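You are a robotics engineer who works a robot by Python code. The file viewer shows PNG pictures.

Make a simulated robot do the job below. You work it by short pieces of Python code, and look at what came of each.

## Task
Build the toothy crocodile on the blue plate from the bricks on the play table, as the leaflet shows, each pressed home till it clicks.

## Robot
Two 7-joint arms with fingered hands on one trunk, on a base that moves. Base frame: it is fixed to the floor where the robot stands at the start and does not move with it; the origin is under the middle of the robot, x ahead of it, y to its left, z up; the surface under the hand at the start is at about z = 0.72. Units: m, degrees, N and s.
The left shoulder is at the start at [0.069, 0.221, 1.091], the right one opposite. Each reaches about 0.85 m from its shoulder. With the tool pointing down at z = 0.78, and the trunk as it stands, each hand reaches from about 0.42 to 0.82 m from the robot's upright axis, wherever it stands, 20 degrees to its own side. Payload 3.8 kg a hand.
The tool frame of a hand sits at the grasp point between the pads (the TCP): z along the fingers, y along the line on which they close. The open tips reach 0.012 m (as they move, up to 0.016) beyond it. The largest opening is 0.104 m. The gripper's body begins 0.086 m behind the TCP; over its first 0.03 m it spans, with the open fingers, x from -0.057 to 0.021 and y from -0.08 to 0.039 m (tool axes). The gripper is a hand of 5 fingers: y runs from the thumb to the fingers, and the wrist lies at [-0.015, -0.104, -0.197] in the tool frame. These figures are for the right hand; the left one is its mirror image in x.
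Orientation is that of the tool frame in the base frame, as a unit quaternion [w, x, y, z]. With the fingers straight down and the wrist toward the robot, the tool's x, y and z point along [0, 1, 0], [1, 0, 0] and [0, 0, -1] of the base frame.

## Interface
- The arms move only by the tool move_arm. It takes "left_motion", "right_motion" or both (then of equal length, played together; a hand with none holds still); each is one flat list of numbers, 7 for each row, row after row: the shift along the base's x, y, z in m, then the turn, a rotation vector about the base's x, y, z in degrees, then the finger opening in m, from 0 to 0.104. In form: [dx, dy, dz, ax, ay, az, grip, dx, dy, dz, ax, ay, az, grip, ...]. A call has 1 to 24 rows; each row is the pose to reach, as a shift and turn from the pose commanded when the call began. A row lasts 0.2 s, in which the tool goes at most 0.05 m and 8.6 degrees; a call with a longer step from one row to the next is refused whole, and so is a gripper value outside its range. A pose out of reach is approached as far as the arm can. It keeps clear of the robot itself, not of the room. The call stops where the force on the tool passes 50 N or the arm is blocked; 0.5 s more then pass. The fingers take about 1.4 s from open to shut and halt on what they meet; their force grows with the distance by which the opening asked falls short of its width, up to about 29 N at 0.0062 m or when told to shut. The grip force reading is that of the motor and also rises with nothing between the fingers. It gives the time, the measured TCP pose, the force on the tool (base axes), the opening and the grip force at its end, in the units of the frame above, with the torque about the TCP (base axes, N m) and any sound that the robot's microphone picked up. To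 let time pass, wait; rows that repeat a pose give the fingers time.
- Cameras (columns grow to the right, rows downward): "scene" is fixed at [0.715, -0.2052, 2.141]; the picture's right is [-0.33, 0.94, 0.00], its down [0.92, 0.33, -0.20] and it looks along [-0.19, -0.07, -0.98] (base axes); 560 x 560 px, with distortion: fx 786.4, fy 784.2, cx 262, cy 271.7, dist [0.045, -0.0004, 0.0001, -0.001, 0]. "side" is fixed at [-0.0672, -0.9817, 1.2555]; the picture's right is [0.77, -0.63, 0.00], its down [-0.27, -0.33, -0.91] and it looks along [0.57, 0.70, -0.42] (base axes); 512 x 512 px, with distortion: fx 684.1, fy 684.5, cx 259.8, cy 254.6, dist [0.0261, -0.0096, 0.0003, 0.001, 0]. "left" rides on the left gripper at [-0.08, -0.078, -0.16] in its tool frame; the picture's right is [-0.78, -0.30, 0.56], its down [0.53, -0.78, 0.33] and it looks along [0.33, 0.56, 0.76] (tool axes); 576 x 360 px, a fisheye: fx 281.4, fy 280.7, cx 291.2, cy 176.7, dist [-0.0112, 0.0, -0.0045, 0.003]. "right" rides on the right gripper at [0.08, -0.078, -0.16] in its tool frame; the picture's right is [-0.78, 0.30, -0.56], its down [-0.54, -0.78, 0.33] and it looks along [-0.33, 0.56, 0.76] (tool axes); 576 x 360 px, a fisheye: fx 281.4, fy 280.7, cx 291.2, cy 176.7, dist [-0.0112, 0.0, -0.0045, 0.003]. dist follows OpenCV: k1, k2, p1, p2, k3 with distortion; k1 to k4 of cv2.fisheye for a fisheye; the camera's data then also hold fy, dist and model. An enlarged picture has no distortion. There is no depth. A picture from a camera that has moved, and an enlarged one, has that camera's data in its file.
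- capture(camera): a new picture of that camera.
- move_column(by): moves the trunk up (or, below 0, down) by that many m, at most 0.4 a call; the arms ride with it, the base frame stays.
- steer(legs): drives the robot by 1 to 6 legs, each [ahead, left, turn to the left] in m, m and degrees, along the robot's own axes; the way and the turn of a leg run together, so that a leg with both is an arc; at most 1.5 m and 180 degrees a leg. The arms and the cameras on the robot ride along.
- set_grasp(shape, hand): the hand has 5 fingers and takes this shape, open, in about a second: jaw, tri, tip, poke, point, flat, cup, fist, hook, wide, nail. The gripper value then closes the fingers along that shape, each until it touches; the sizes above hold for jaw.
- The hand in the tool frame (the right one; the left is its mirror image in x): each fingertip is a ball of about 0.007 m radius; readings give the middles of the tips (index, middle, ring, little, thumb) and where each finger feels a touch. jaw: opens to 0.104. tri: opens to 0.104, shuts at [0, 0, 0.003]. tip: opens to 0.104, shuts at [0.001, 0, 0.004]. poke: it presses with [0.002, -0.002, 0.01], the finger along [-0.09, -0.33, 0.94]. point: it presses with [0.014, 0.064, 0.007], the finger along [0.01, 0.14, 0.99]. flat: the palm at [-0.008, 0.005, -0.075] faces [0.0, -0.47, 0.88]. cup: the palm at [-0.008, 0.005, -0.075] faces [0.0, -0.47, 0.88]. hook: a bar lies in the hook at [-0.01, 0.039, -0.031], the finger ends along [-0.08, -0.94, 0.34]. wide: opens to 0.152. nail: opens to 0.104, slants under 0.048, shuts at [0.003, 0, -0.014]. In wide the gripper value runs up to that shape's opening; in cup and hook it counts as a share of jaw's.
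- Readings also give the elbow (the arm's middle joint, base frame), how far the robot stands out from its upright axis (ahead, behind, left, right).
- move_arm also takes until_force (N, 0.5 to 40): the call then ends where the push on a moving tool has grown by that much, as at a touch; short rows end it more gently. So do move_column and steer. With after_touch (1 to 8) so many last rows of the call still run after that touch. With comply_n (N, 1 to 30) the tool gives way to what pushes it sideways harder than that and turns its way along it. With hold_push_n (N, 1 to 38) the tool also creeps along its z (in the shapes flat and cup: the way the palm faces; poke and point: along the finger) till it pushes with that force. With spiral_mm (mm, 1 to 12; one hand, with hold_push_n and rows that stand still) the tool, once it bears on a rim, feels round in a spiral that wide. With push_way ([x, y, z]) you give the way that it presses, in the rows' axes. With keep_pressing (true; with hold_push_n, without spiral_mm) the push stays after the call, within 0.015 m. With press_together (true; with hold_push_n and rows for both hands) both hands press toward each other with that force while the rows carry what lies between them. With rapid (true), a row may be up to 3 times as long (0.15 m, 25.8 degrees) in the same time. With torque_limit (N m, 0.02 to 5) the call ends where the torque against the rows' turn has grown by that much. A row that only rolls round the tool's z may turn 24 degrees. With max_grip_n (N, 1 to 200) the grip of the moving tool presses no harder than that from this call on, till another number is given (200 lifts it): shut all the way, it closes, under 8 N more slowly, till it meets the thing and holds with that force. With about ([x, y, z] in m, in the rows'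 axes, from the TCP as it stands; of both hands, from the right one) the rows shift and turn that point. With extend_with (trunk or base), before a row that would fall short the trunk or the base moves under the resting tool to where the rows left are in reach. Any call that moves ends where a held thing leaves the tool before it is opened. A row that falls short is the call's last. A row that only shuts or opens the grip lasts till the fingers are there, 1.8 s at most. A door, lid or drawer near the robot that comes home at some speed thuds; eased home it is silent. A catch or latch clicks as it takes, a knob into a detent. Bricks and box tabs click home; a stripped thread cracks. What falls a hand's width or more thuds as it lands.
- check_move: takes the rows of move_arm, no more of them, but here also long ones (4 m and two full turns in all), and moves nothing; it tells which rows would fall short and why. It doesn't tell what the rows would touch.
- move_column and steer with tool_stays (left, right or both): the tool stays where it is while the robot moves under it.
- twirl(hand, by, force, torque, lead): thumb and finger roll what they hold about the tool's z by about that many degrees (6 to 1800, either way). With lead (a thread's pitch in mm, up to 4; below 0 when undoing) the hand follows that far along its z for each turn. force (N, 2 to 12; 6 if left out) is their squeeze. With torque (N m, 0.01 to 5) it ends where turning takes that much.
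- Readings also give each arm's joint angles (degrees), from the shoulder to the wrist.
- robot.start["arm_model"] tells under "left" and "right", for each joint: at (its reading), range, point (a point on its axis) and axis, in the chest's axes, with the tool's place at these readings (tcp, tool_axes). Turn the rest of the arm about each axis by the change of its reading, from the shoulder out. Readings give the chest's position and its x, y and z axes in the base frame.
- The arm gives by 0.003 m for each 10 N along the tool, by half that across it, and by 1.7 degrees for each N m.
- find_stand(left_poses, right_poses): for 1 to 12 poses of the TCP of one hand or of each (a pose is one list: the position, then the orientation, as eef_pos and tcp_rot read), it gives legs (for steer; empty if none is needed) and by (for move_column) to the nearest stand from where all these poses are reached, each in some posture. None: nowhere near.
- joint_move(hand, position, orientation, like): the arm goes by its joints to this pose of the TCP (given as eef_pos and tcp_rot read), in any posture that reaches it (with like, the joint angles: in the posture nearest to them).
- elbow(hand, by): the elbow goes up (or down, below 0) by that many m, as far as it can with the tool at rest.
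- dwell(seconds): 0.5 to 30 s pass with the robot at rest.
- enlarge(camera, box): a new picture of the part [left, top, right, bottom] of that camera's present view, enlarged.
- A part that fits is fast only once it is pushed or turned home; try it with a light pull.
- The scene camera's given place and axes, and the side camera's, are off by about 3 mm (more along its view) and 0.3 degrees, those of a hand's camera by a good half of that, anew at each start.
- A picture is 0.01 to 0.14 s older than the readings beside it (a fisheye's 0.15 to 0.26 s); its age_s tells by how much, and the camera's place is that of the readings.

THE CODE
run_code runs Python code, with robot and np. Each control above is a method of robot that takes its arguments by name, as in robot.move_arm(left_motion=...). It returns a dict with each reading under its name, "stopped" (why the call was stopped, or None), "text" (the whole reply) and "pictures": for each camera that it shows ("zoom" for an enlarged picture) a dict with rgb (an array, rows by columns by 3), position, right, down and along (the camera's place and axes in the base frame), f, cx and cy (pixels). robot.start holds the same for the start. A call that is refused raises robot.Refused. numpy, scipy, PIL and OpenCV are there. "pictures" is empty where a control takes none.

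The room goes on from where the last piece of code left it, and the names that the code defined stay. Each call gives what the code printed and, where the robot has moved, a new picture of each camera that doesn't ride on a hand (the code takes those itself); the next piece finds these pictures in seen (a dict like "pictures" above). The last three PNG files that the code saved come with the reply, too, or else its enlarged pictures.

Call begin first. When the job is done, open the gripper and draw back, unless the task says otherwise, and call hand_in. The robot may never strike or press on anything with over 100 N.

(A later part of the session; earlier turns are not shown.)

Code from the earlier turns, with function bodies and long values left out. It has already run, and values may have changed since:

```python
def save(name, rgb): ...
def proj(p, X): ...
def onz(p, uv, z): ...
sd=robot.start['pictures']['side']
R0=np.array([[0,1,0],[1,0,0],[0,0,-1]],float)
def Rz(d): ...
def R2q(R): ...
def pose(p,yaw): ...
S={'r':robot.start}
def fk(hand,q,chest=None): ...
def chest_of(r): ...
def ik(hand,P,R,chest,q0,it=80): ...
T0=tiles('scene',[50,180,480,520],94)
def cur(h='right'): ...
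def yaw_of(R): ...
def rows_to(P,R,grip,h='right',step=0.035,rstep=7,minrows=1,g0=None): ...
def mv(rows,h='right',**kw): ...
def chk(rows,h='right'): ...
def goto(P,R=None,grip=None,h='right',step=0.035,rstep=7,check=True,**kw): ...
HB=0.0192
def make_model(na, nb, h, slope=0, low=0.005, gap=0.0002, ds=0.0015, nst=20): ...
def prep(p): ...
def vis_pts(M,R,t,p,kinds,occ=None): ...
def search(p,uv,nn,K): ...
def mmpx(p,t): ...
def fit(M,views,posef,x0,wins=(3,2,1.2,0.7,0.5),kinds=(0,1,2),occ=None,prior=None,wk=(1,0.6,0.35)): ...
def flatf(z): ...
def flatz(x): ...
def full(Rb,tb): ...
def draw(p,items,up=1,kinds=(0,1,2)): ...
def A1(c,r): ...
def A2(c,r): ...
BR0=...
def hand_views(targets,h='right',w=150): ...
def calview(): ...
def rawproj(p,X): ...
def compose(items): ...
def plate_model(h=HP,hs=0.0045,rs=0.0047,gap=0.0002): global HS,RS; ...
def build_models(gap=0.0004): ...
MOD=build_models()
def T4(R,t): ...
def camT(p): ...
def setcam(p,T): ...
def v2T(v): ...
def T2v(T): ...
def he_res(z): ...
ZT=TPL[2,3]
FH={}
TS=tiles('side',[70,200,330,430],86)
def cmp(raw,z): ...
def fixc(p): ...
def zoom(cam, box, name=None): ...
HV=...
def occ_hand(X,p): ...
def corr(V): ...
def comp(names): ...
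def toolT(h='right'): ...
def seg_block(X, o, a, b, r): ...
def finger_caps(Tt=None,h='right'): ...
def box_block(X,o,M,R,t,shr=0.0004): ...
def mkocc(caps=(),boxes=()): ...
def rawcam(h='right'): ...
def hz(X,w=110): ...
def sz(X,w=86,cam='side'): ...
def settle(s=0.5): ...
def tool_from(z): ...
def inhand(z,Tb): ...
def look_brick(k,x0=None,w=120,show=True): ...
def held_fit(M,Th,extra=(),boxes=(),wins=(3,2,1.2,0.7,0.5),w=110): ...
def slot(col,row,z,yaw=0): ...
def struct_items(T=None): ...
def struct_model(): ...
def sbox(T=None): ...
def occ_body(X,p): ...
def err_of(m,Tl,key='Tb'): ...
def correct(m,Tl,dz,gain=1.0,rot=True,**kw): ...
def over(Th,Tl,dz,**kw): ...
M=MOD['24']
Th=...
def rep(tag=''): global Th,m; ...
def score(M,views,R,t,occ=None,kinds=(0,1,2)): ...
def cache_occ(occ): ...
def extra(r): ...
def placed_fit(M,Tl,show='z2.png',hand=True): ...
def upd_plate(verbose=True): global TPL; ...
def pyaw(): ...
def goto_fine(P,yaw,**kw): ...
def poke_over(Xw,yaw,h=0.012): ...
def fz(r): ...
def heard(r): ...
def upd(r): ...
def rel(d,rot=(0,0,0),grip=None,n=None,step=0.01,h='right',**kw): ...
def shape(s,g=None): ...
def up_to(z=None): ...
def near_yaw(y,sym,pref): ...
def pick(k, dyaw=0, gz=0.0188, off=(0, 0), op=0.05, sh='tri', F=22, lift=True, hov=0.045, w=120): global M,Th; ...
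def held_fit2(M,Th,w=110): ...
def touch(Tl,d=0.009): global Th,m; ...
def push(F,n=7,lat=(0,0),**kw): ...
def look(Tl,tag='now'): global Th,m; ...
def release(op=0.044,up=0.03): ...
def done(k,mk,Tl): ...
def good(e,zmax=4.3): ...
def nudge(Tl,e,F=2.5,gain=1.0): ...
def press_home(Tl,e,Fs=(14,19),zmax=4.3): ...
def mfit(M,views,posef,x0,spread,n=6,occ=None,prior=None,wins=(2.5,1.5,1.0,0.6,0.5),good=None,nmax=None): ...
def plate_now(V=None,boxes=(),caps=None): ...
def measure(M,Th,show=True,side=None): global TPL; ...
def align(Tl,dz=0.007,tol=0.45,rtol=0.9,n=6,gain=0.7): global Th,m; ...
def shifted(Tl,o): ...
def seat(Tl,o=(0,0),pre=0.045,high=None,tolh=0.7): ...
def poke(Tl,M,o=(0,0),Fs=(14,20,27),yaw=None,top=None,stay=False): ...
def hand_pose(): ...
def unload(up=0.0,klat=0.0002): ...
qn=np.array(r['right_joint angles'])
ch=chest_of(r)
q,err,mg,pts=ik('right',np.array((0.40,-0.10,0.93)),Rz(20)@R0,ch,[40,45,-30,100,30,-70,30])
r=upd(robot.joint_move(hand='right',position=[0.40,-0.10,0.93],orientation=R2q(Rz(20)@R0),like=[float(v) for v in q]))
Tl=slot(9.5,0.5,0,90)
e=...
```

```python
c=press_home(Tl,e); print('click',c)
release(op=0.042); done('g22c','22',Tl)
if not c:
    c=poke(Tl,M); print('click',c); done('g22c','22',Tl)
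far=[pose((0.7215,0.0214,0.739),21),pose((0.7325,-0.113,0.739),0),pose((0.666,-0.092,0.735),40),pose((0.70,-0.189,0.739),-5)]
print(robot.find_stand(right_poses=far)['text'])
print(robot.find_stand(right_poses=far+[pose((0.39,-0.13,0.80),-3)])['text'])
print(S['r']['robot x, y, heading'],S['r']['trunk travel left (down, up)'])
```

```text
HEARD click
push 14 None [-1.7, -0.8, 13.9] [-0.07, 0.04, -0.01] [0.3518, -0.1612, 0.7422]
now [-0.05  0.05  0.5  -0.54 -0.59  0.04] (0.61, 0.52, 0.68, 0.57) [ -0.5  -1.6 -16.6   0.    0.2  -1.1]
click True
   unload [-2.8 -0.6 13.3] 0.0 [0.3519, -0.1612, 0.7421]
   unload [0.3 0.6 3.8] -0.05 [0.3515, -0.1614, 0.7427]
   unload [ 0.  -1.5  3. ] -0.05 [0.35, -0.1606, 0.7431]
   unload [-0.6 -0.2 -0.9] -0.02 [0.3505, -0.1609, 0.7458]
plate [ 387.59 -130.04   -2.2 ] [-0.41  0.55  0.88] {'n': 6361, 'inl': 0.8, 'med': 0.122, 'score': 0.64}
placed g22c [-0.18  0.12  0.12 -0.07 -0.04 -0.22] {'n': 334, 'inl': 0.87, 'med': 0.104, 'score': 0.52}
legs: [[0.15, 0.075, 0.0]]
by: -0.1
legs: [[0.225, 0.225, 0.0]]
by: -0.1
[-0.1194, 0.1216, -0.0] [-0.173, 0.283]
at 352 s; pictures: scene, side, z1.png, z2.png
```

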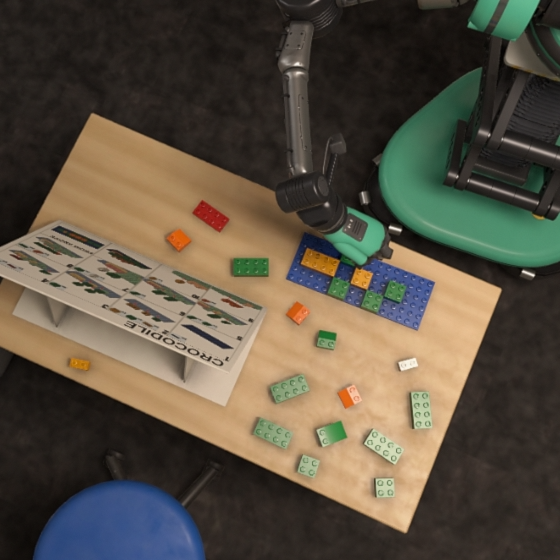

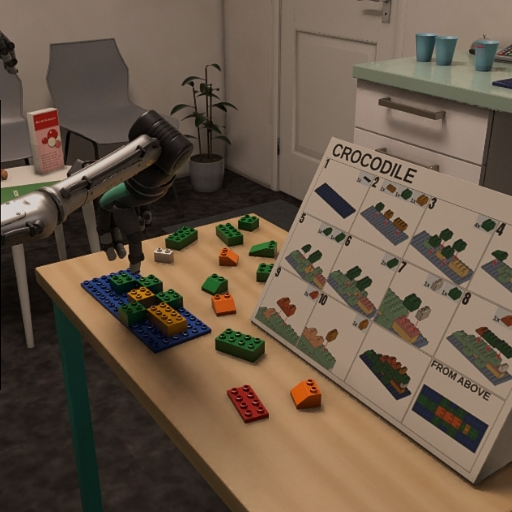

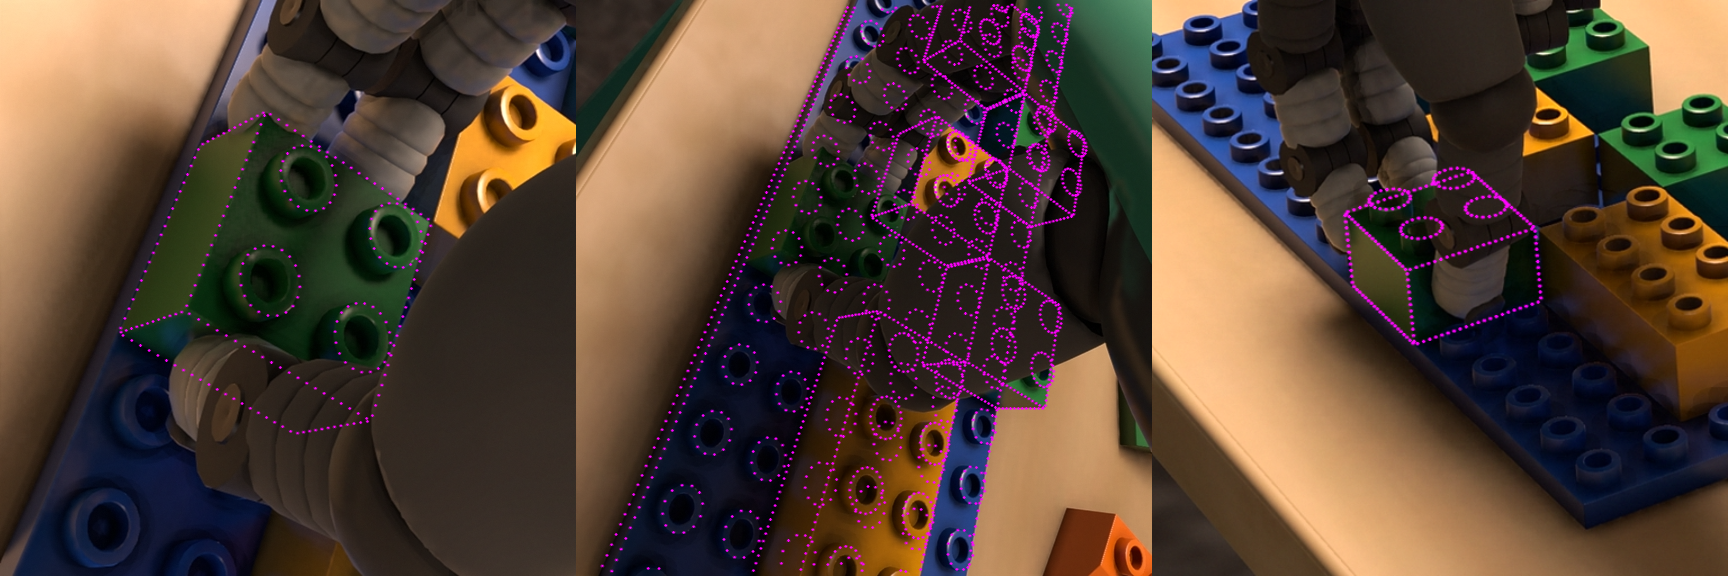

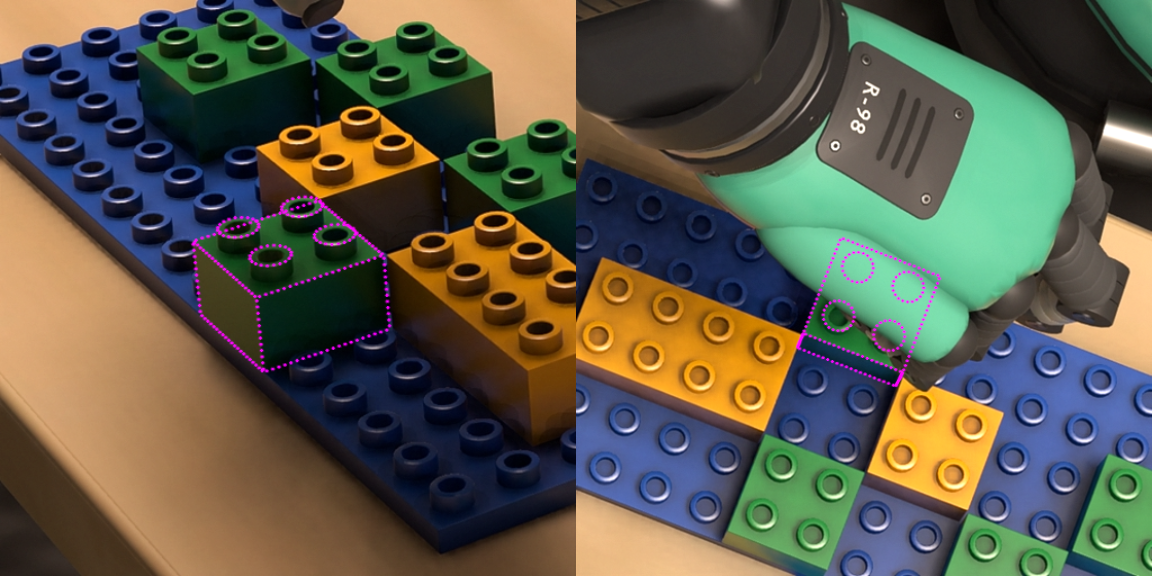

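```python
goto((0.40,-0.10,0.90),10)
z=corr([zoom('scene',[330,80,560,310],'z1.png')])[0]
print('before',S['r']['chest position'],S['r']['chest axes'])
CH={0:chest_of(S['r'])}
r=upd(robot.move_column(by=-0.1,tool_stays='both')); print(extra(r),r['chest position'],r['chest axes'],r['right_eef_pos'],r['left_eef_pos'],r['stands out'],r['trunk travel left (down, up)'],r['right_joint angles'],r['right_elbow'])
CH[1]=chest_of(r)
zz=zoom('side',[0,200,312,512],'z2.png')
sdc=corr([dict(sd,cam='side')])[0]
print(onz(sdc,[[38,270]],0.72),onz(sdc,[[72,345]],0.6), onz(sdc,[[95,500]],0.3))
```

```text
before [-0.0859, 0.1185, 1.0969] [[0.9779, 0.0, -0.209], [0.0, 1.0, -0.0001], [0.209, 0.0001, 0.9779]]
[] [-0.041, 0.1193, 0.9861] [[0.9305, 0.0001, -0.3663], [-0.0001, 1.0, 0.0], [0.3663, 0.0001, 0.9305]] [0.4006, -0.1002, 0.9019] [0.3563, 0.3589, 1.0214] [0.584, 0.39, 0.543, 0.548] [-0.073, 0.383] [79.1, 60.8, -28.8, 126.9, 69.4, -97.8, 39.2] [0.1395, -0.3486, 0.9089]
[[0.31401287 0.10531255 0.72      ]] [[0.32521296 0.02368574 0.6       ]] [[ 0.3047737  -0.03981605  0.3       ]]
at 357 s; pictures: scene, side, z1.png, z2.png
```

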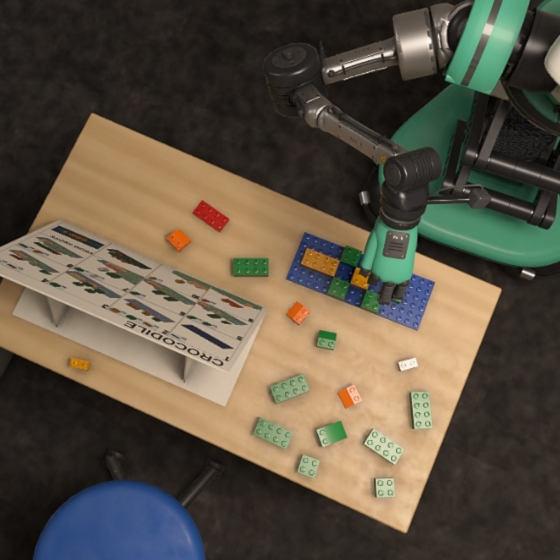

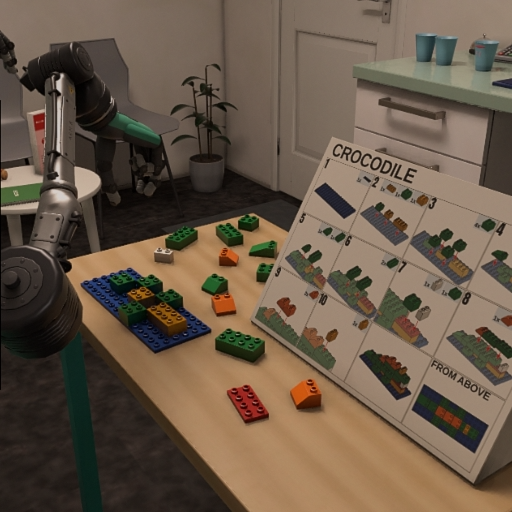

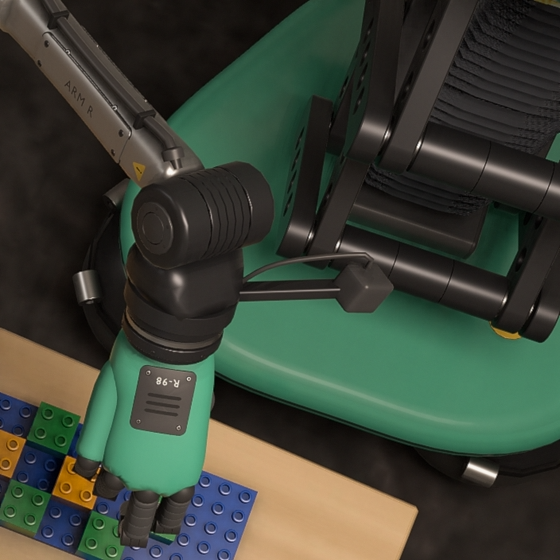

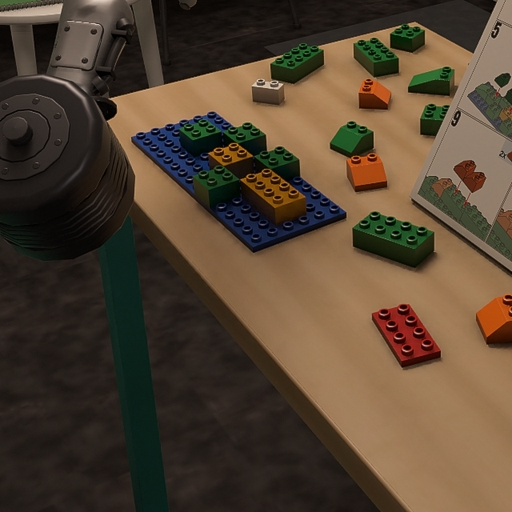

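```python
r=upd(robot.move_column(by=0.1,tool_stays='both')); print(extra(r),r['chest position'],r['right_joint angles'],r['right_elbow'])
STANDS={'near':(-0.12,0.12),'far':(-0.005,0.04)}
def stand(name,yaw=20):
    rx,ry,hd=S['r']['robot x, y, heading']; tx,ty=STANDS[name]
    if np.hypot(tx-rx,ty-ry)<0.02: return
    up_to(); goto((rx+0.54,ry-0.12,0.86),yaw)
    d=Rz(-hd)@np.array([tx-rx,ty-ry,0])
    r=upd(robot.steer(legs=[[float(d[0]),float(d[1]),float(-hd)]])); settle(1.0)
    print('stand',r['stopped'],r['robot x, y, heading'],r['right_joint angles'],r['right_elbow'])
def look_brick(k,x0=None,w=120,show=True):
    M=MOD[BR0[k][0]]; x0=np.array(FH[k] if x0 is None else x0,float)
    z=hz([x0[0]*1e-3,x0[1]*1e-3,ZT+0.01],w); oc=mkocc(finger_caps(tool_from(z)))
    x,info=mfit(M,[z],flatz,[*x0[:3],ZT*1e3],np.array([2,2,1,0.5]),n=3,nmax=14,good=0.6,wins=(3,2,1.2,0.7,0.5),occ=lambda X,p:oc(X,p)|occ_body(X,p),prior=[5,5,3,1.0])
    if show: save('z1.png',draw(z,[(M,*flatz(x))]))
    return x,info,T2v(inhand(z,T4(*flatz(x))))
stand('far')
pick('g22a',op=0.048,gz=0.020,off=(0,0.003)); print(S['r']['right_joint angles'],S['r']['right_elbow'])
```

```text
[] [-0.0877, 0.1193, 1.0994] [57.9, 62.9, -39.5, 122.8, 56.2, -78.7, 38.0] [0.0753, -0.353, 1.0045]
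stand None [-0.0021, 0.034, 0.0] [61.1, 45.2, -48.8, 116.0, 46.5, -79.3, 35.2] [0.2482, -0.3761, 0.9612]
pick [ -1.2  -3.6 -24.1   0.2  -0.   -0. ] 0.97
pick [ -1.    1.  -21.1   0.2  -0.   -0. ] 0.96
pick [-0.  -0.3 -1.1 -0.3 -0.  -0.1] 0.98
grip 0.0251 22.1 [0.2, 0.1, -0.2]
held [  0.   -2.8 -19.7  -1.    0.6  -0.3] {'n': 147, 'inl': 0.99, 'med': 0.056, 'score': 0.72}
[79.9, 6.5, -54.8, 50.7, 43.1, -62.8, 14.9] [0.3453, -0.1927, 0.9939]
at 377 s; pictures: scene, side, z1.png
```

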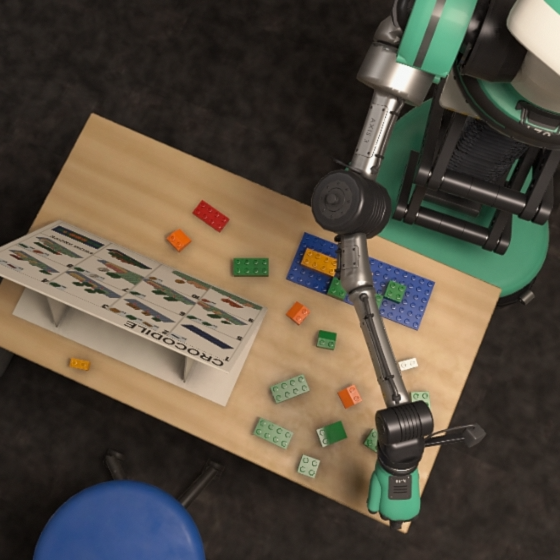

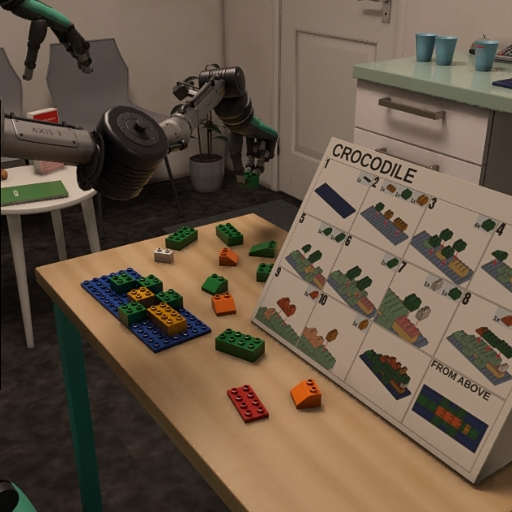

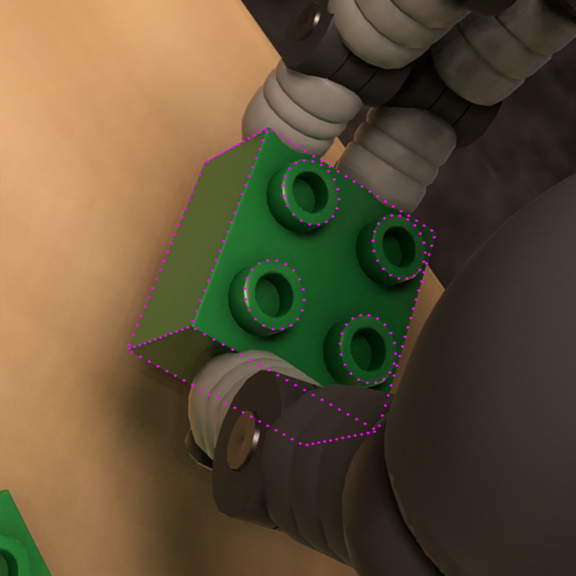

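```python
stand('near')
MOD.update({k:v for k,v in build_models(0.0006).items() if k!='plate'}); M=MOD['22']
Tl=slot(5.5,0.5,0,90)
if seat(Tl,o=(-0.002,0),high=0.028):
    e=touch(Tl); c=press_home(Tl,e); print('click',c)
```

```text
stand None [-0.1208, 0.1273, 0.1] [60.5, 45.2, -48.5, 115.9, 46.2, -78.9, 34.9] [0.1303, -0.2878, 0.9594]
al [-0.63 -0.12 31.93  0.97 -0.64  0.17] [-0.3 -0.4 31.3] (0.57, 0.62, 0.72, 0.7) [ -1.1  -1.9 -17.9   0.    0.   -0.3]
al [ 0.62  0.74 27.83  0.07 -0.26 -0.06] [ 0.8  0.6 27.5] (0.57, 0.61, 0.73, 0.66) [ -1.   -2.  -18.1   0.1  -0.1  -0.2]
al [-0.   -0.5  28.91  0.31 -0.72  1.25] [ 0.  -0.6 28.8] (0.58, 0.61, 0.73, 0.67) [ -0.9  -2.4 -18.3   0.3  -0.6   1.1]
al [ 0.58  0.33 28.38  0.07  0.03  0.48] [ 0.8  0.2 28.1] (0.58, 0.61, 0.74, 0.64) [ -0.9  -2.3 -18.3   0.4  -0.5   1.2]
al [-0.57  3.48  8.59 -0.51 -0.34 -1.7 ] [-0.2  3.2  8. ] (0.57, 0.56, 0.7, 0.69) [ -1.1  -1.  -17.7  -0.1  -0.8  -1.1]
al [ 0.7   0.04  7.18 -0.1  -0.    0.07] [ 0.9 -0.1  7. ] (0.56, 0.55, 0.71, 0.69) [ -0.9  -2.  -18.   -0.2  -0.6  -0.9]
al [ 0.68  0.02  7.21 -0.2  -0.06  0.07] [ 0.9 -0.1  6.9] (0.56, 0.55, 0.69, 0.71) [ -0.9  -2.  -18.   -0.2  -0.6  -0.9]
al [-0.08 -0.62  6.69  0.56  0.24  1.11] [-0.1 -0.6  6.8] (0.56, 0.55, 0.71, 0.71) [ -0.7  -2.5 -18.3  -0.1  -0.5   0.1]
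al [-0.29 -0.09  7.36  0.02  0.09  0.08] [-0.1 -0.2  7.1] (0.57, 0.55, 0.69, 0.68) [ -0.8  -2.4 -18.1  -0.1  -0.5   0.1]
touch [-0.15  0.35  3.63  0.14  0.22  0.08] (0.56, 0.57, 0.7, 0.66) [0.1, 0.8, 1.5]
HEARD click
push 14 None [-3.3, -1.0, 14.9] [0.05, 0.01, -0.01] [0.3527, -0.0955, 0.7435]
now [-0.23  0.31  0.82 -0.48  0.06  0.08] (0.55, 0.58, 0.69, 0.61) [ -1.1  -2.2 -16.7  -0.3  -0.4   0.2]
click True
at 402 s; pictures: scene, side, z1.png
```

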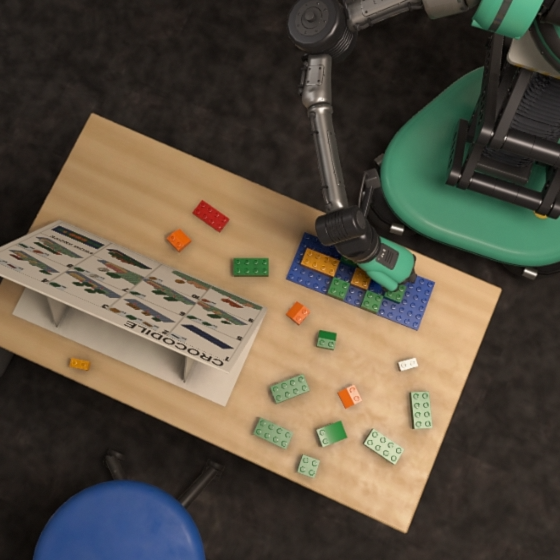

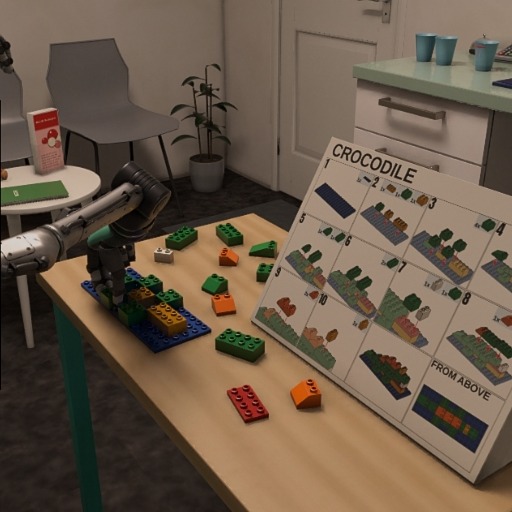

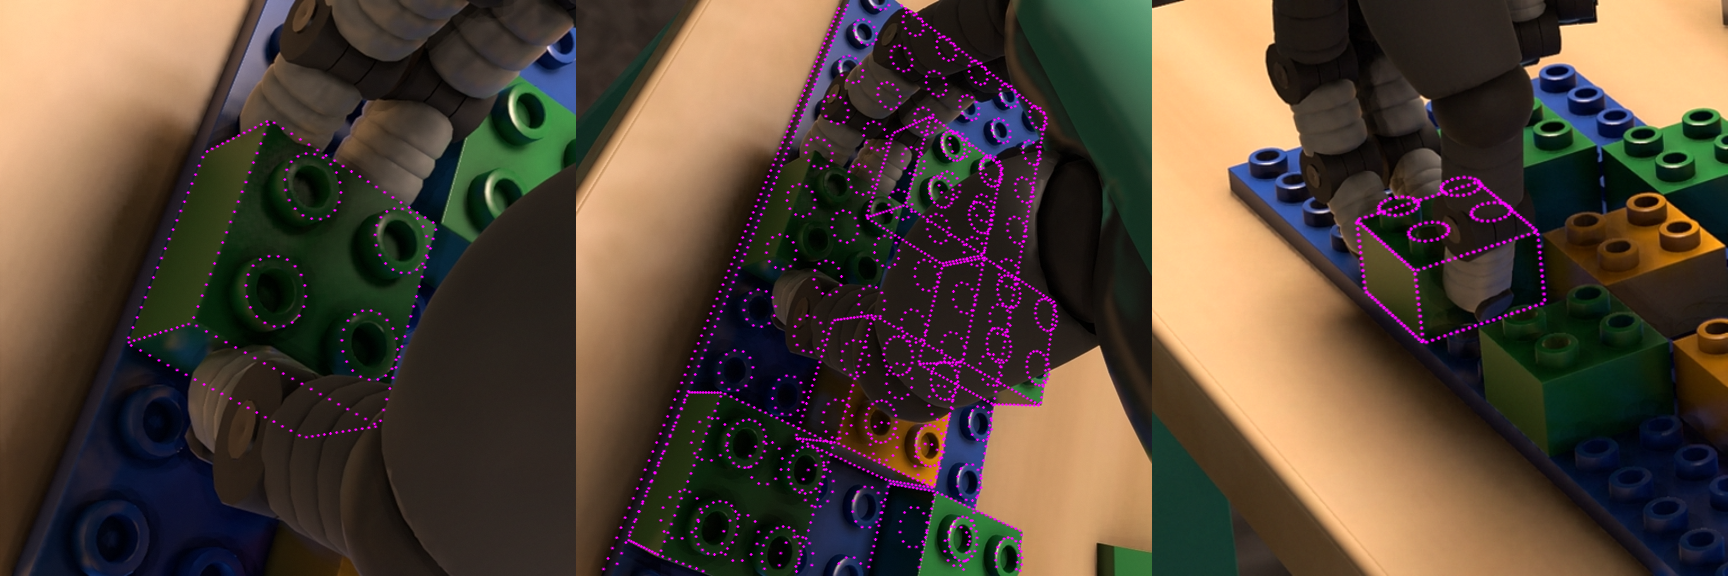

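```python
release(op=0.042); done('g22a','22',Tl)
stand('far')
pick('gs23',op=0.048,gz=0.0168,off=(0,-0.0085)); print(S['r']['right_joint angles'],S['r']['right_elbow'],S['r'].get('right_touch'))
```

```text
unload [-3.5 -1.7 14.4] -0.04 [0.3527, -0.0955, 0.7435]
   unload [1.2 0.8 2.4] 0.0 [0.3536, -0.0969, 0.7448]
   unload [-1.  -0.3  2.1] -0.01 [0.3537, -0.0966, 0.7448]
   unload [-0.2 -0.2 -0.8] -0.02 [0.3534, -0.0969, 0.7453]
plate [ 387.51 -129.82   -1.88] [-0.19  0.14  0.37] {'n': 6978, 'inl': 0.8, 'med': 0.118, 'score': 0.64}
placed g22a [ 0.01  0.04  0.11 -0.09  0.29 -0.46] {'n': 367, 'inl': 0.78, 'med': 0.125, 'score': 0.49}
stand None [-0.0043, 0.0406, 0.6] [60.1, 44.8, -47.4, 115.8, 46.3, -79.8, 34.2] [0.2488, -0.3692, 0.9547]
pick [ -1.4  -0.7 -23.1   0.    0.1  -1. ] 0.89
pick [ -2.    1.7 -23.1  -0.1  -0.1  -0.1] 0.84
pick [ 1.3 -1.   0.8 -0.2 -0.   0.1] 0.87
grip 0.0245 22.2 [-0.5, 0.2, -0.3]
held [  0.7   7.9 -18.2   2.5  -1.2   0.9] {'n': 117, 'inl': 0.86, 'med': 0.035, 'score': 0.6}
[70.2, 30.0, -47.0, 72.4, 62.4, -67.0, -11.3] [0.3025, -0.3068, 0.9675] [[0.0098, 0.0145, 0.0039], [-0.0088, 0.0146, 0.0026], None, None, [0.0, -0.0167, 0.0028]]
at 431 s; pictures: scene, side, z2.png, z1.png
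```

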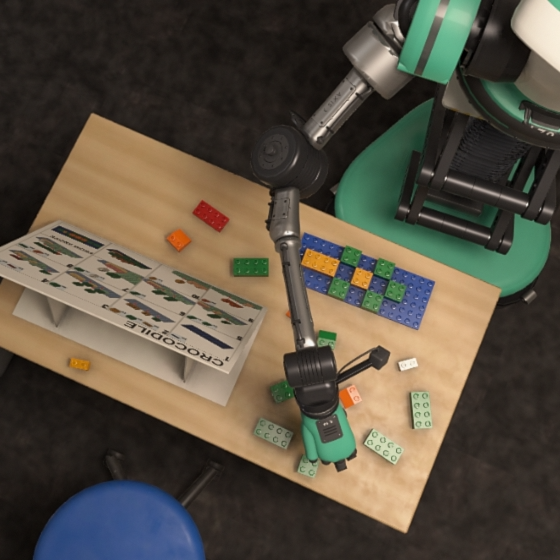

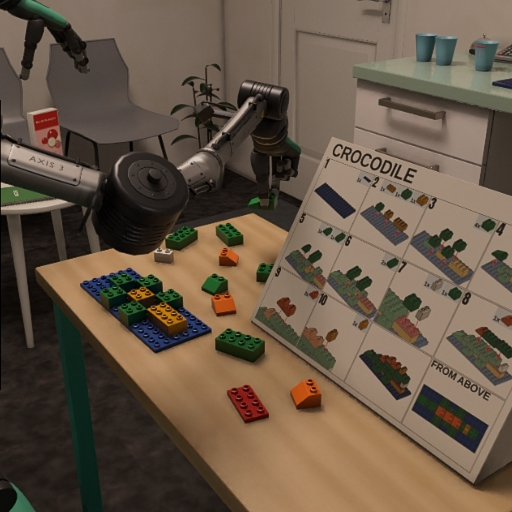

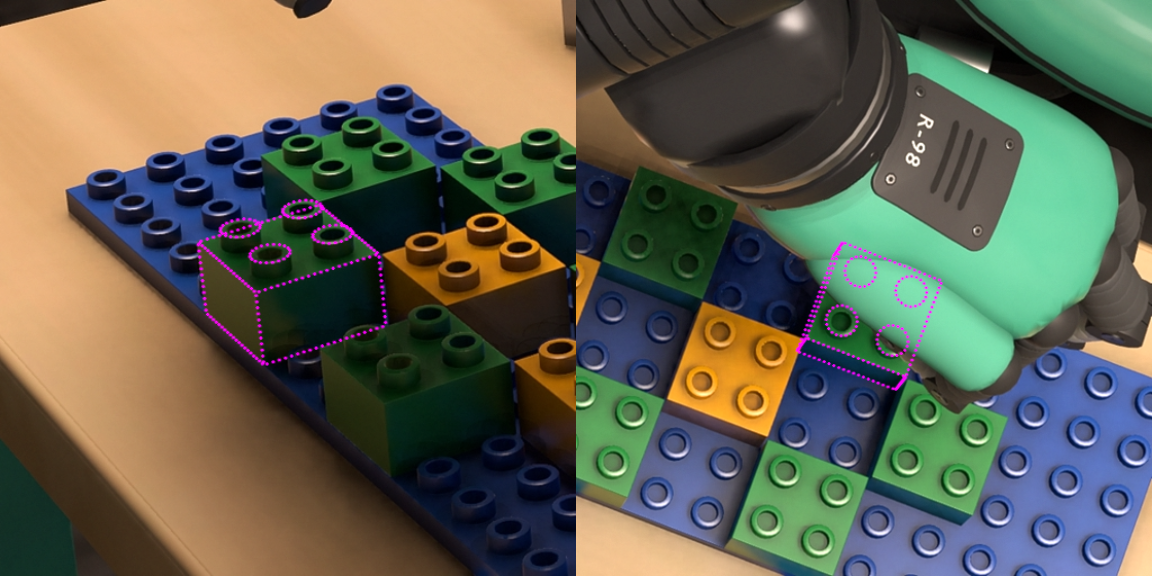

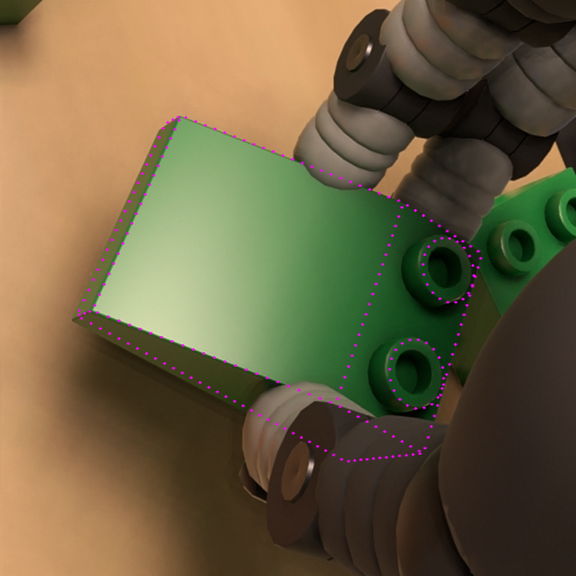

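```python
for k,(na,nb,sl) in {'gs23':(2,3,2),'gs22':(2,2,1),'osA':(2,2,1),'osB':(2,2,1),'osC':(2,2,1)}.items():
    o=[]
    for low in (0.004,0.005,0.0058,0.0064,0.007,0.008):
        Mx=make_model(na,nb,HB,sl,low=low,gap=0.0006); V=corr(T0)+corr(TS)+HV
        x,info=fit(Mx,V,flatf(ZT),FH[k],wins=(0.8,0.6),occ=occ_hand); o.append(round(float(score(Mx,V,*flatf(ZT)(x),occ=occ_hand)),3))
    print(k,o)
def crop(V,k,Mx):
    X=np.array([FH[k][0]*1e-3,FH[k][1]*1e-3,ZT+0.01]); p=min(V,key=lambda p:np.linalg.norm(proj(p,X)-256)); u,v=proj(p,X).astype(int)
    im=np.pad(draw(p,[(Mx,*flatf(ZT)(FH[k]))],3),((450,450),(450,450),(0,0))); return np.clip(im[3*v+150:3*v+750,3*u+100:3*u+800]*1.4,0,255)
save('z1.png',np.hstack([crop(corr(TS),'gs23',make_model(2,3,HB,2,low=0.0064,gap=0.0006)),crop(corr(TS),'osB',make_model(2,2,HB,1,low=0.0064,gap=0.0006))]))
save('z2.png',np.clip(sz(cur()[0]-[0,0,0.01])['rgb']*1.8,0,255))
```

```text
gs23 [0.458, 0.486, 0.535, 0.552, 0.506, 0.435]
gs22 [0.53, 0.553, 0.595, 0.679, 0.791, 0.629]
osA [0.485, 0.507, 0.549, 0.612, 0.674, 0.577]
osB [0.514, 0.535, 0.581, 0.643, 0.703, 0.627]
osC [0.562, 0.6, 0.633, 0.691, 0.747, 0.655]
at 431 s; pictures: z1.png, z2.png
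```

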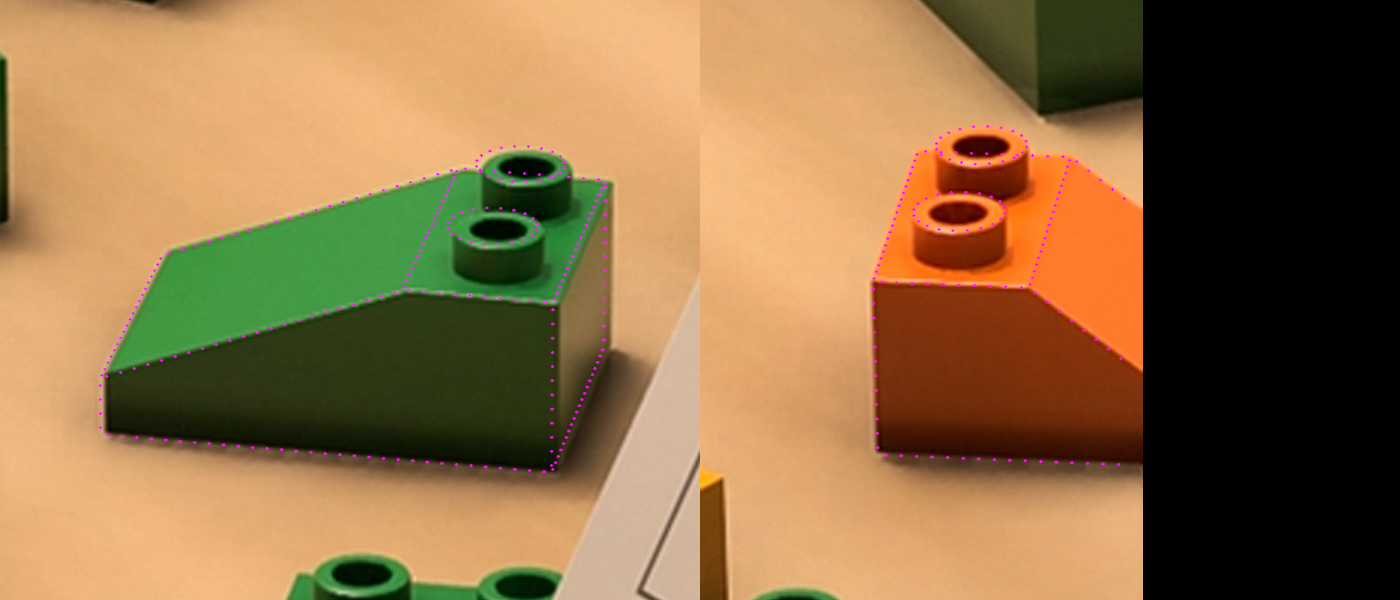

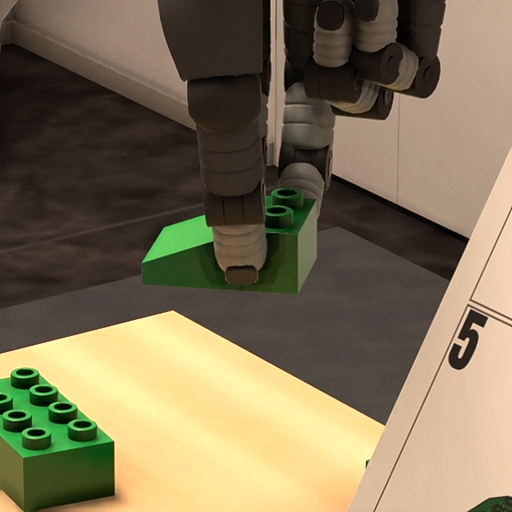

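```python
MOD['s23']=make_model(2,3,HB,2,low=0.0063,gap=0.0006); MOD['s22']=make_model(2,2,HB,1,low=0.007,gap=0.0006); M=MOD['s23']
stand('near')
Th,info,z,Tb=held_fit2(M,Th); print(np.round(T2v(Th),1),info)
Tl=slot(1,2.5,0)
if seat(Tl,o=(0,0.002),high=0.028):
    e=touch(Tl)
```

```text
stand None [-0.1187, 0.1176, -0.4] [59.2, 45.6, -46.7, 116.2, 46.4, -79.5, 33.8] [0.1214, -0.3003, 0.9534]
[ -0.8   8.3 -16.9   1.7   0.6   1.2] {'n': 138, 'inl': 0.9, 'med': 0.057, 'score': 0.72}
al [-0.62  2.09 32.83 -0.55  0.06  0.08] [-0.7  2.1 32.8] (0.59, 0.65, 0.71, 0.56) [ -1.1   9.2 -16.6   1.3   0.6   1.5]
al [ 0.2  -2.63 25.73  1.68  0.34  0.37] [ 0.2 -2.7 25.7] (0.57, 0.46, 0.71, 0.12) [ -1.2   9.3 -16.4   3.    1.    1.8]
al [-0.61  2.77 29.47 -1.91 -0.47 -0.31] [-0.7  2.9 29.5] (0.59, 0.63, 0.71, 0.52) [ -1.    9.1 -16.7   1.    0.4   1.4]
al [ 0.27 -0.59 28.29  0.54 -0.03 -0.22] [ 0.2 -0.6 28.3] (0.57, 0.67, 0.71, 0.58) [ -1.1   9.3 -16.5   1.4   0.6   1.5]
al [-0.06  0.51  6.96  0.15 -0.54 -2.13] [-0.3  0.6  7.3] (0.58, 0.66, 0.71, 0.65) [ -0.8   9.3 -16.8   1.    0.2  -0.4]
al [ 0.58  0.81  7.55 -0.01  0.03 -0.65] [0.4 0.9 7.9] (0.58, 0.65, 0.72, 0.57) [ -0.8   9.2 -16.8   1.    0.2  -0.5]
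al [0.73 0.65 8.09 0.39 0.31 0.27] [0.5 0.9 8.5] (0.58, 0.64, 0.72, 0.49) [ -0.8   9.1 -16.9   1.5   0.5  -0. ]
al [-0.71  0.38  7.12 -0.06  0.09  1.4 ] [-1.   0.6  7.5] (0.58, 0.64, 0.72, 0.54) [ -1.    8.7 -16.8   1.4   0.4   1.2]
al [-0.3   0.56  6.26 -0.34  0.11 -0.19] [-0.4  0.7  6.5] (0.59, 0.62, 0.72, 0.61) [ -1.1   8.8 -16.7   1.2   0.5   0.6]
al [ 0.3  -0.02  6.93 -0.04  0.11 -0.21] [0.  0.2 7.3] (0.59, 0.64, 0.71, 0.56) [ -1.    8.9 -16.8   1.5   0.5   0.6]
touch [-0.05  0.36  3.9   1.04  0.26 -0.23] (0.59, 0.66, 0.72, 0.57) [-0.3, 0.5, 0.6]
at 453 s; pictures: scene, side, z1.png
```

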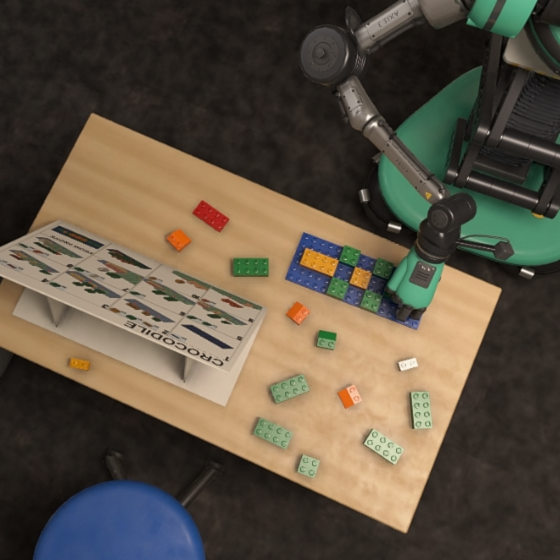

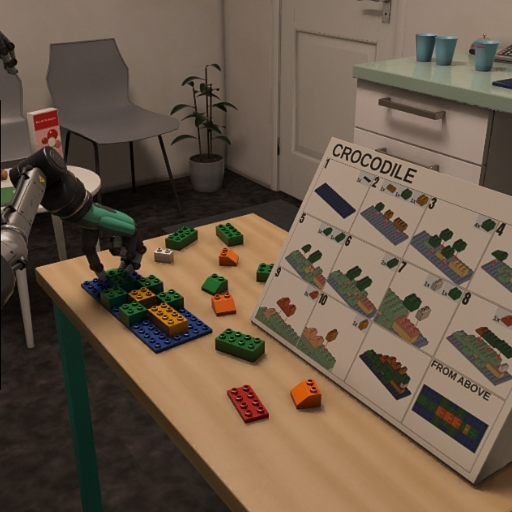

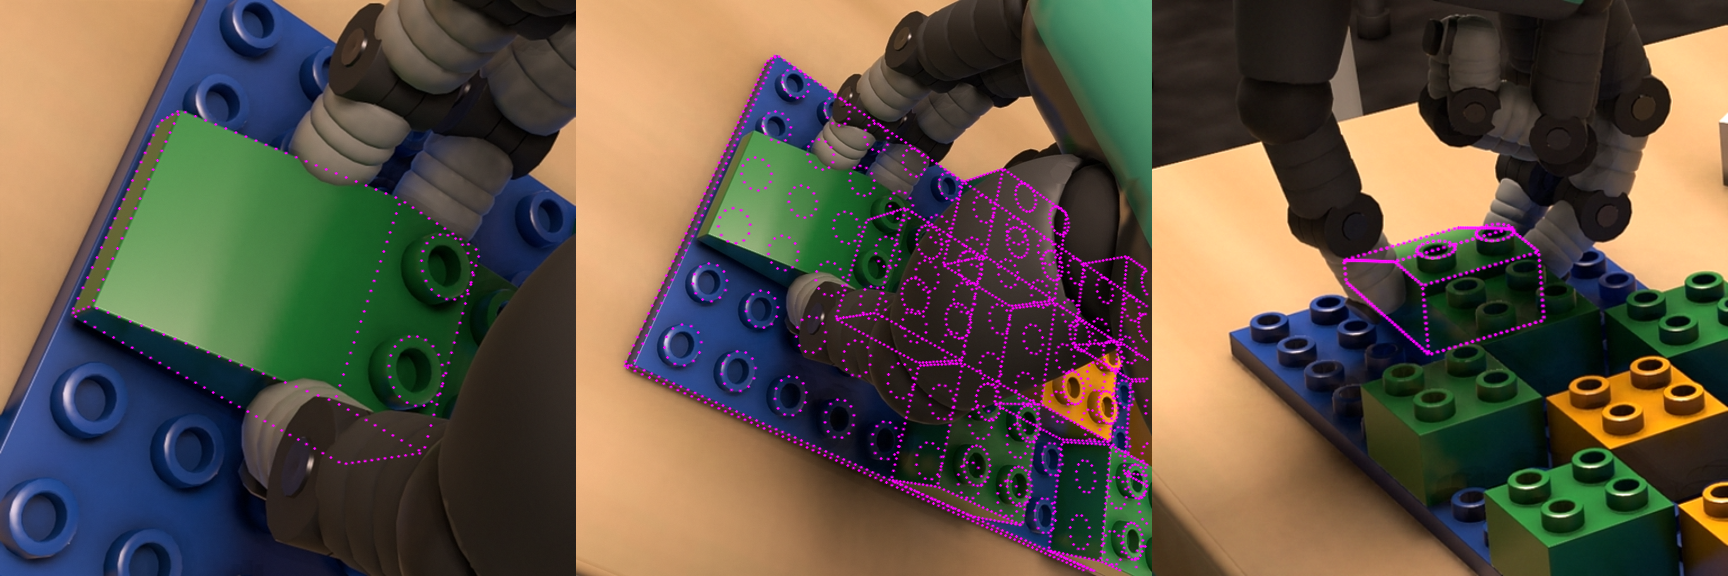

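```python
_measure=measure
def measure(M,Th,show=True,side=None):
    best=None
    for i in range(3):
        m=_measure(M,Th,show,side); s=m['q'][1]+0.5*(m['q'][3] or 0)
        if best is None or s>best[0]: best=(s,m)
        if m['q'][1]>=0.5 and (m['q'][3] is None or m['q'][3]>0.3): break
    return best[1]
c=press_home(Tl,e,Fs=(16,)); print('click',c)
release(op=0.044); v=done('gs23','s23',Tl)
```

```text
push 16 None [-4.1, -2.5, 15.8] [-0.01, 0.08, -0.11] [0.3929, -0.0373, 0.7448]
now [0.01 0.32 3.19 1.85 0.2  0.01] (0.6, 0.64, 0.71, 0.53) [ -1.5   9.3 -15.5   3.3   1.    0.9]
click False
   unload [-3.9 -1.4 15.4] -0.08 [0.393, -0.0373, 0.7448]
   unload [ 0.9 -0.3  5.6] -0.08 [0.3913, -0.0378, 0.7455]
   unload [ 1.1 -0.8  1.2] 0.07 [0.3912, -0.0366, 0.7461]
plate [ 385.24 -131.04   -2.54] [-2.5   0.71 -0.62] {'n': 7184, 'inl': 0.81, 'med': 0.111, 'score': 0.66}
placed gs23 [ 0.04 -0.44  1.13 -1.61  1.45 -0.29] {'n': 216, 'inl': 0.52, 'med': 0.224, 'score': 0.24}
at 462 s; pictures: scene, side, z1.png, z2.png
```

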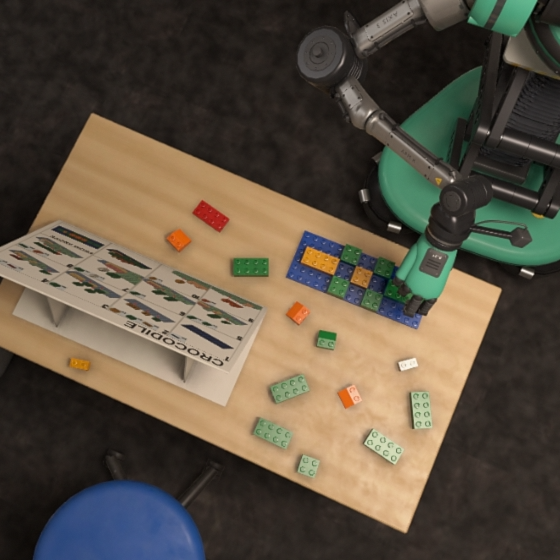

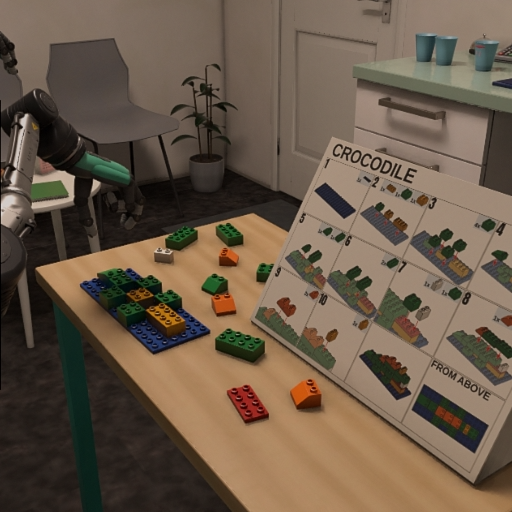

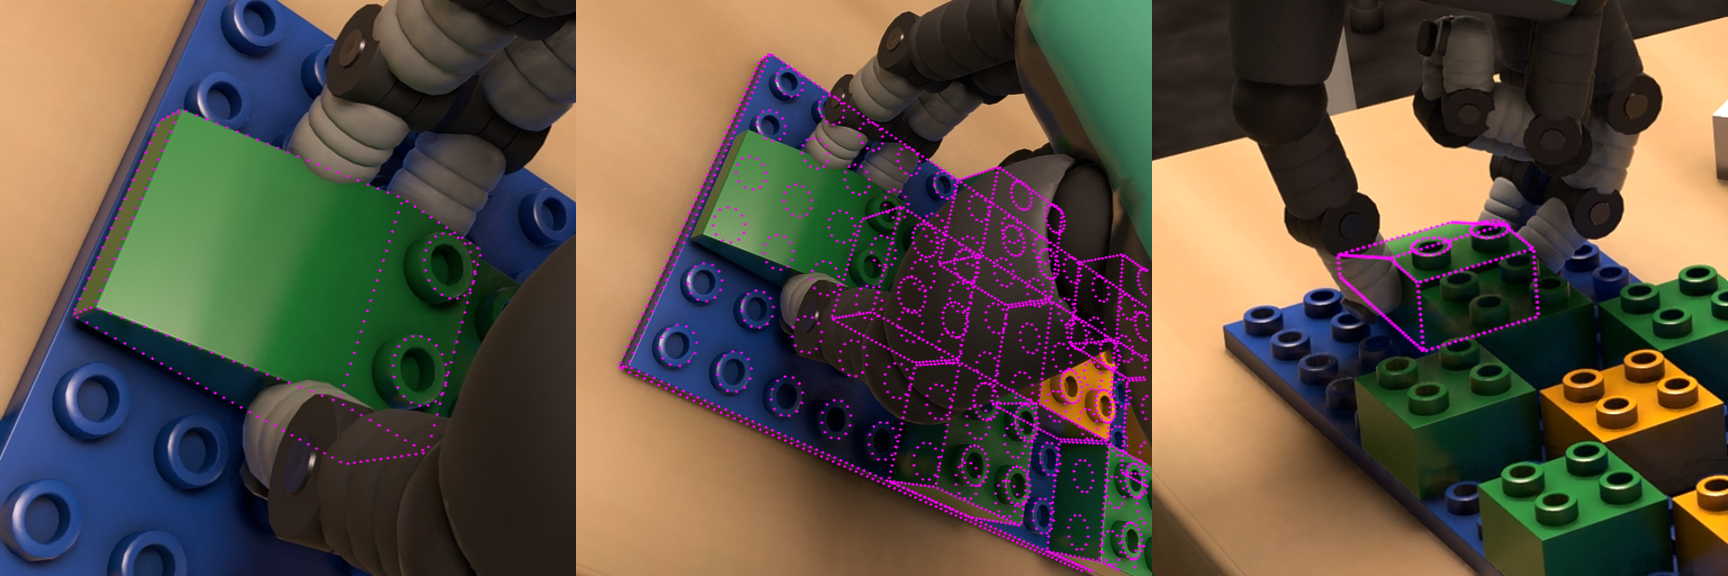

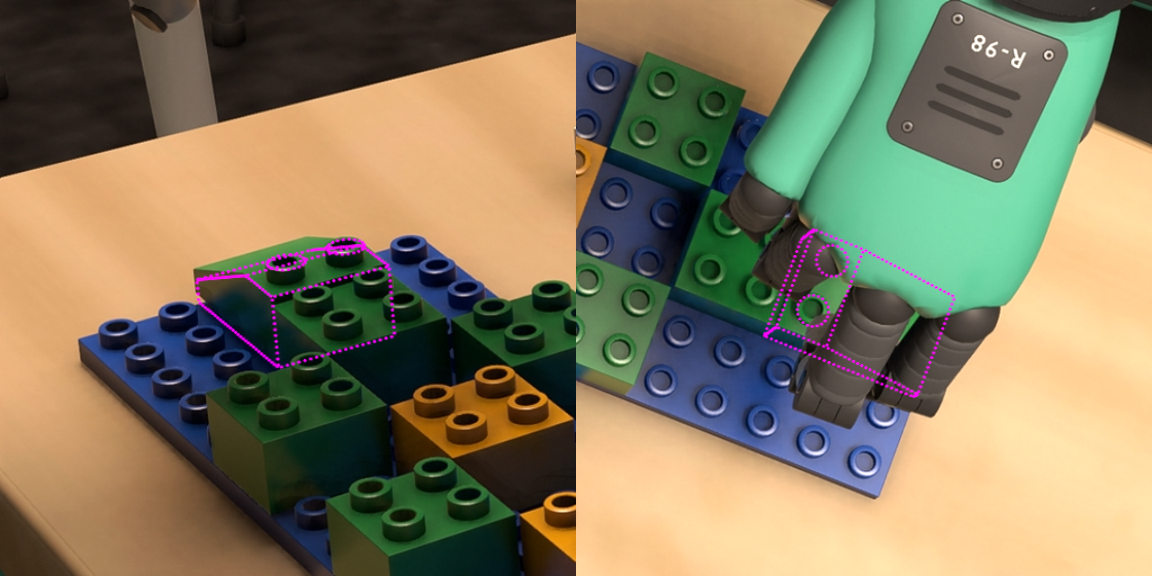

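```python
c=poke(Tl,M,o=(0,0.004),top=0.018,Fs=(14,20,26)); print('click',c); v=done('gs23','s23',Tl)
```

```text
hand_pose [ 0.7  0.4  0.9 -0.1 -0.1  0.1] 0.47
push 14 None [0.5, 1.4, 12.5] [0.0, 0.01, -0.01] [0.3835, -0.0268, 0.7525]
  tip [0.0026, -0.001, 0.0026] [-0.0026, -0.0004, 0.0086]
push 20 None [0.2, 0.8, 1.1] [0.05, -0.04, 0.04] [0.3818, -0.0296, 0.7355]
  tip [0.0029, -0.0042, 0.0011] [-0.0002, -0.0018, 0.007]
push 26 None [7.2, -4.6, 25.2] [0.17, 0.11, -0.03] [0.3887, -0.0292, 0.7344]
  tip [0.0047, -0.0083, -0.0004] [0.0067, -0.0071, 0.0068]
   unload [ 6.5 -4.  24.2] -0.03 [0.3887, -0.0291, 0.7346]
   unload [ 1.1 -1.2 14.8] -0.02 [0.3873, -0.0282, 0.7333]
   unload [-3.3 -0.2  6. ] 0.02 [0.3818, -0.0275, 0.7357]
   unload [-1.7  1.   6.3] -0.01 [0.3837, -0.0289, 0.7387]
   unload [ 1.8 -0.4  0.6] 0.02 [0.3835, -0.0293, 0.7376]
   up [0.3837, -0.0291, 0.7523]
click False
plate [ 388.44 -132.53   -1.73] [ 3.2 -1.5  0.8] {'n': 3300, 'inl': 0.43, 'med': 0.288, 'score': 0.13}
placed gs23 [ 0.17 -0.35 -3.57 -1.39 -1.04 -0.01] {'n': 170, 'inl': 0.51, 'med': 0.24, 'score': 0.17}
at 484 s; pictures: scene, side, z2.png
```

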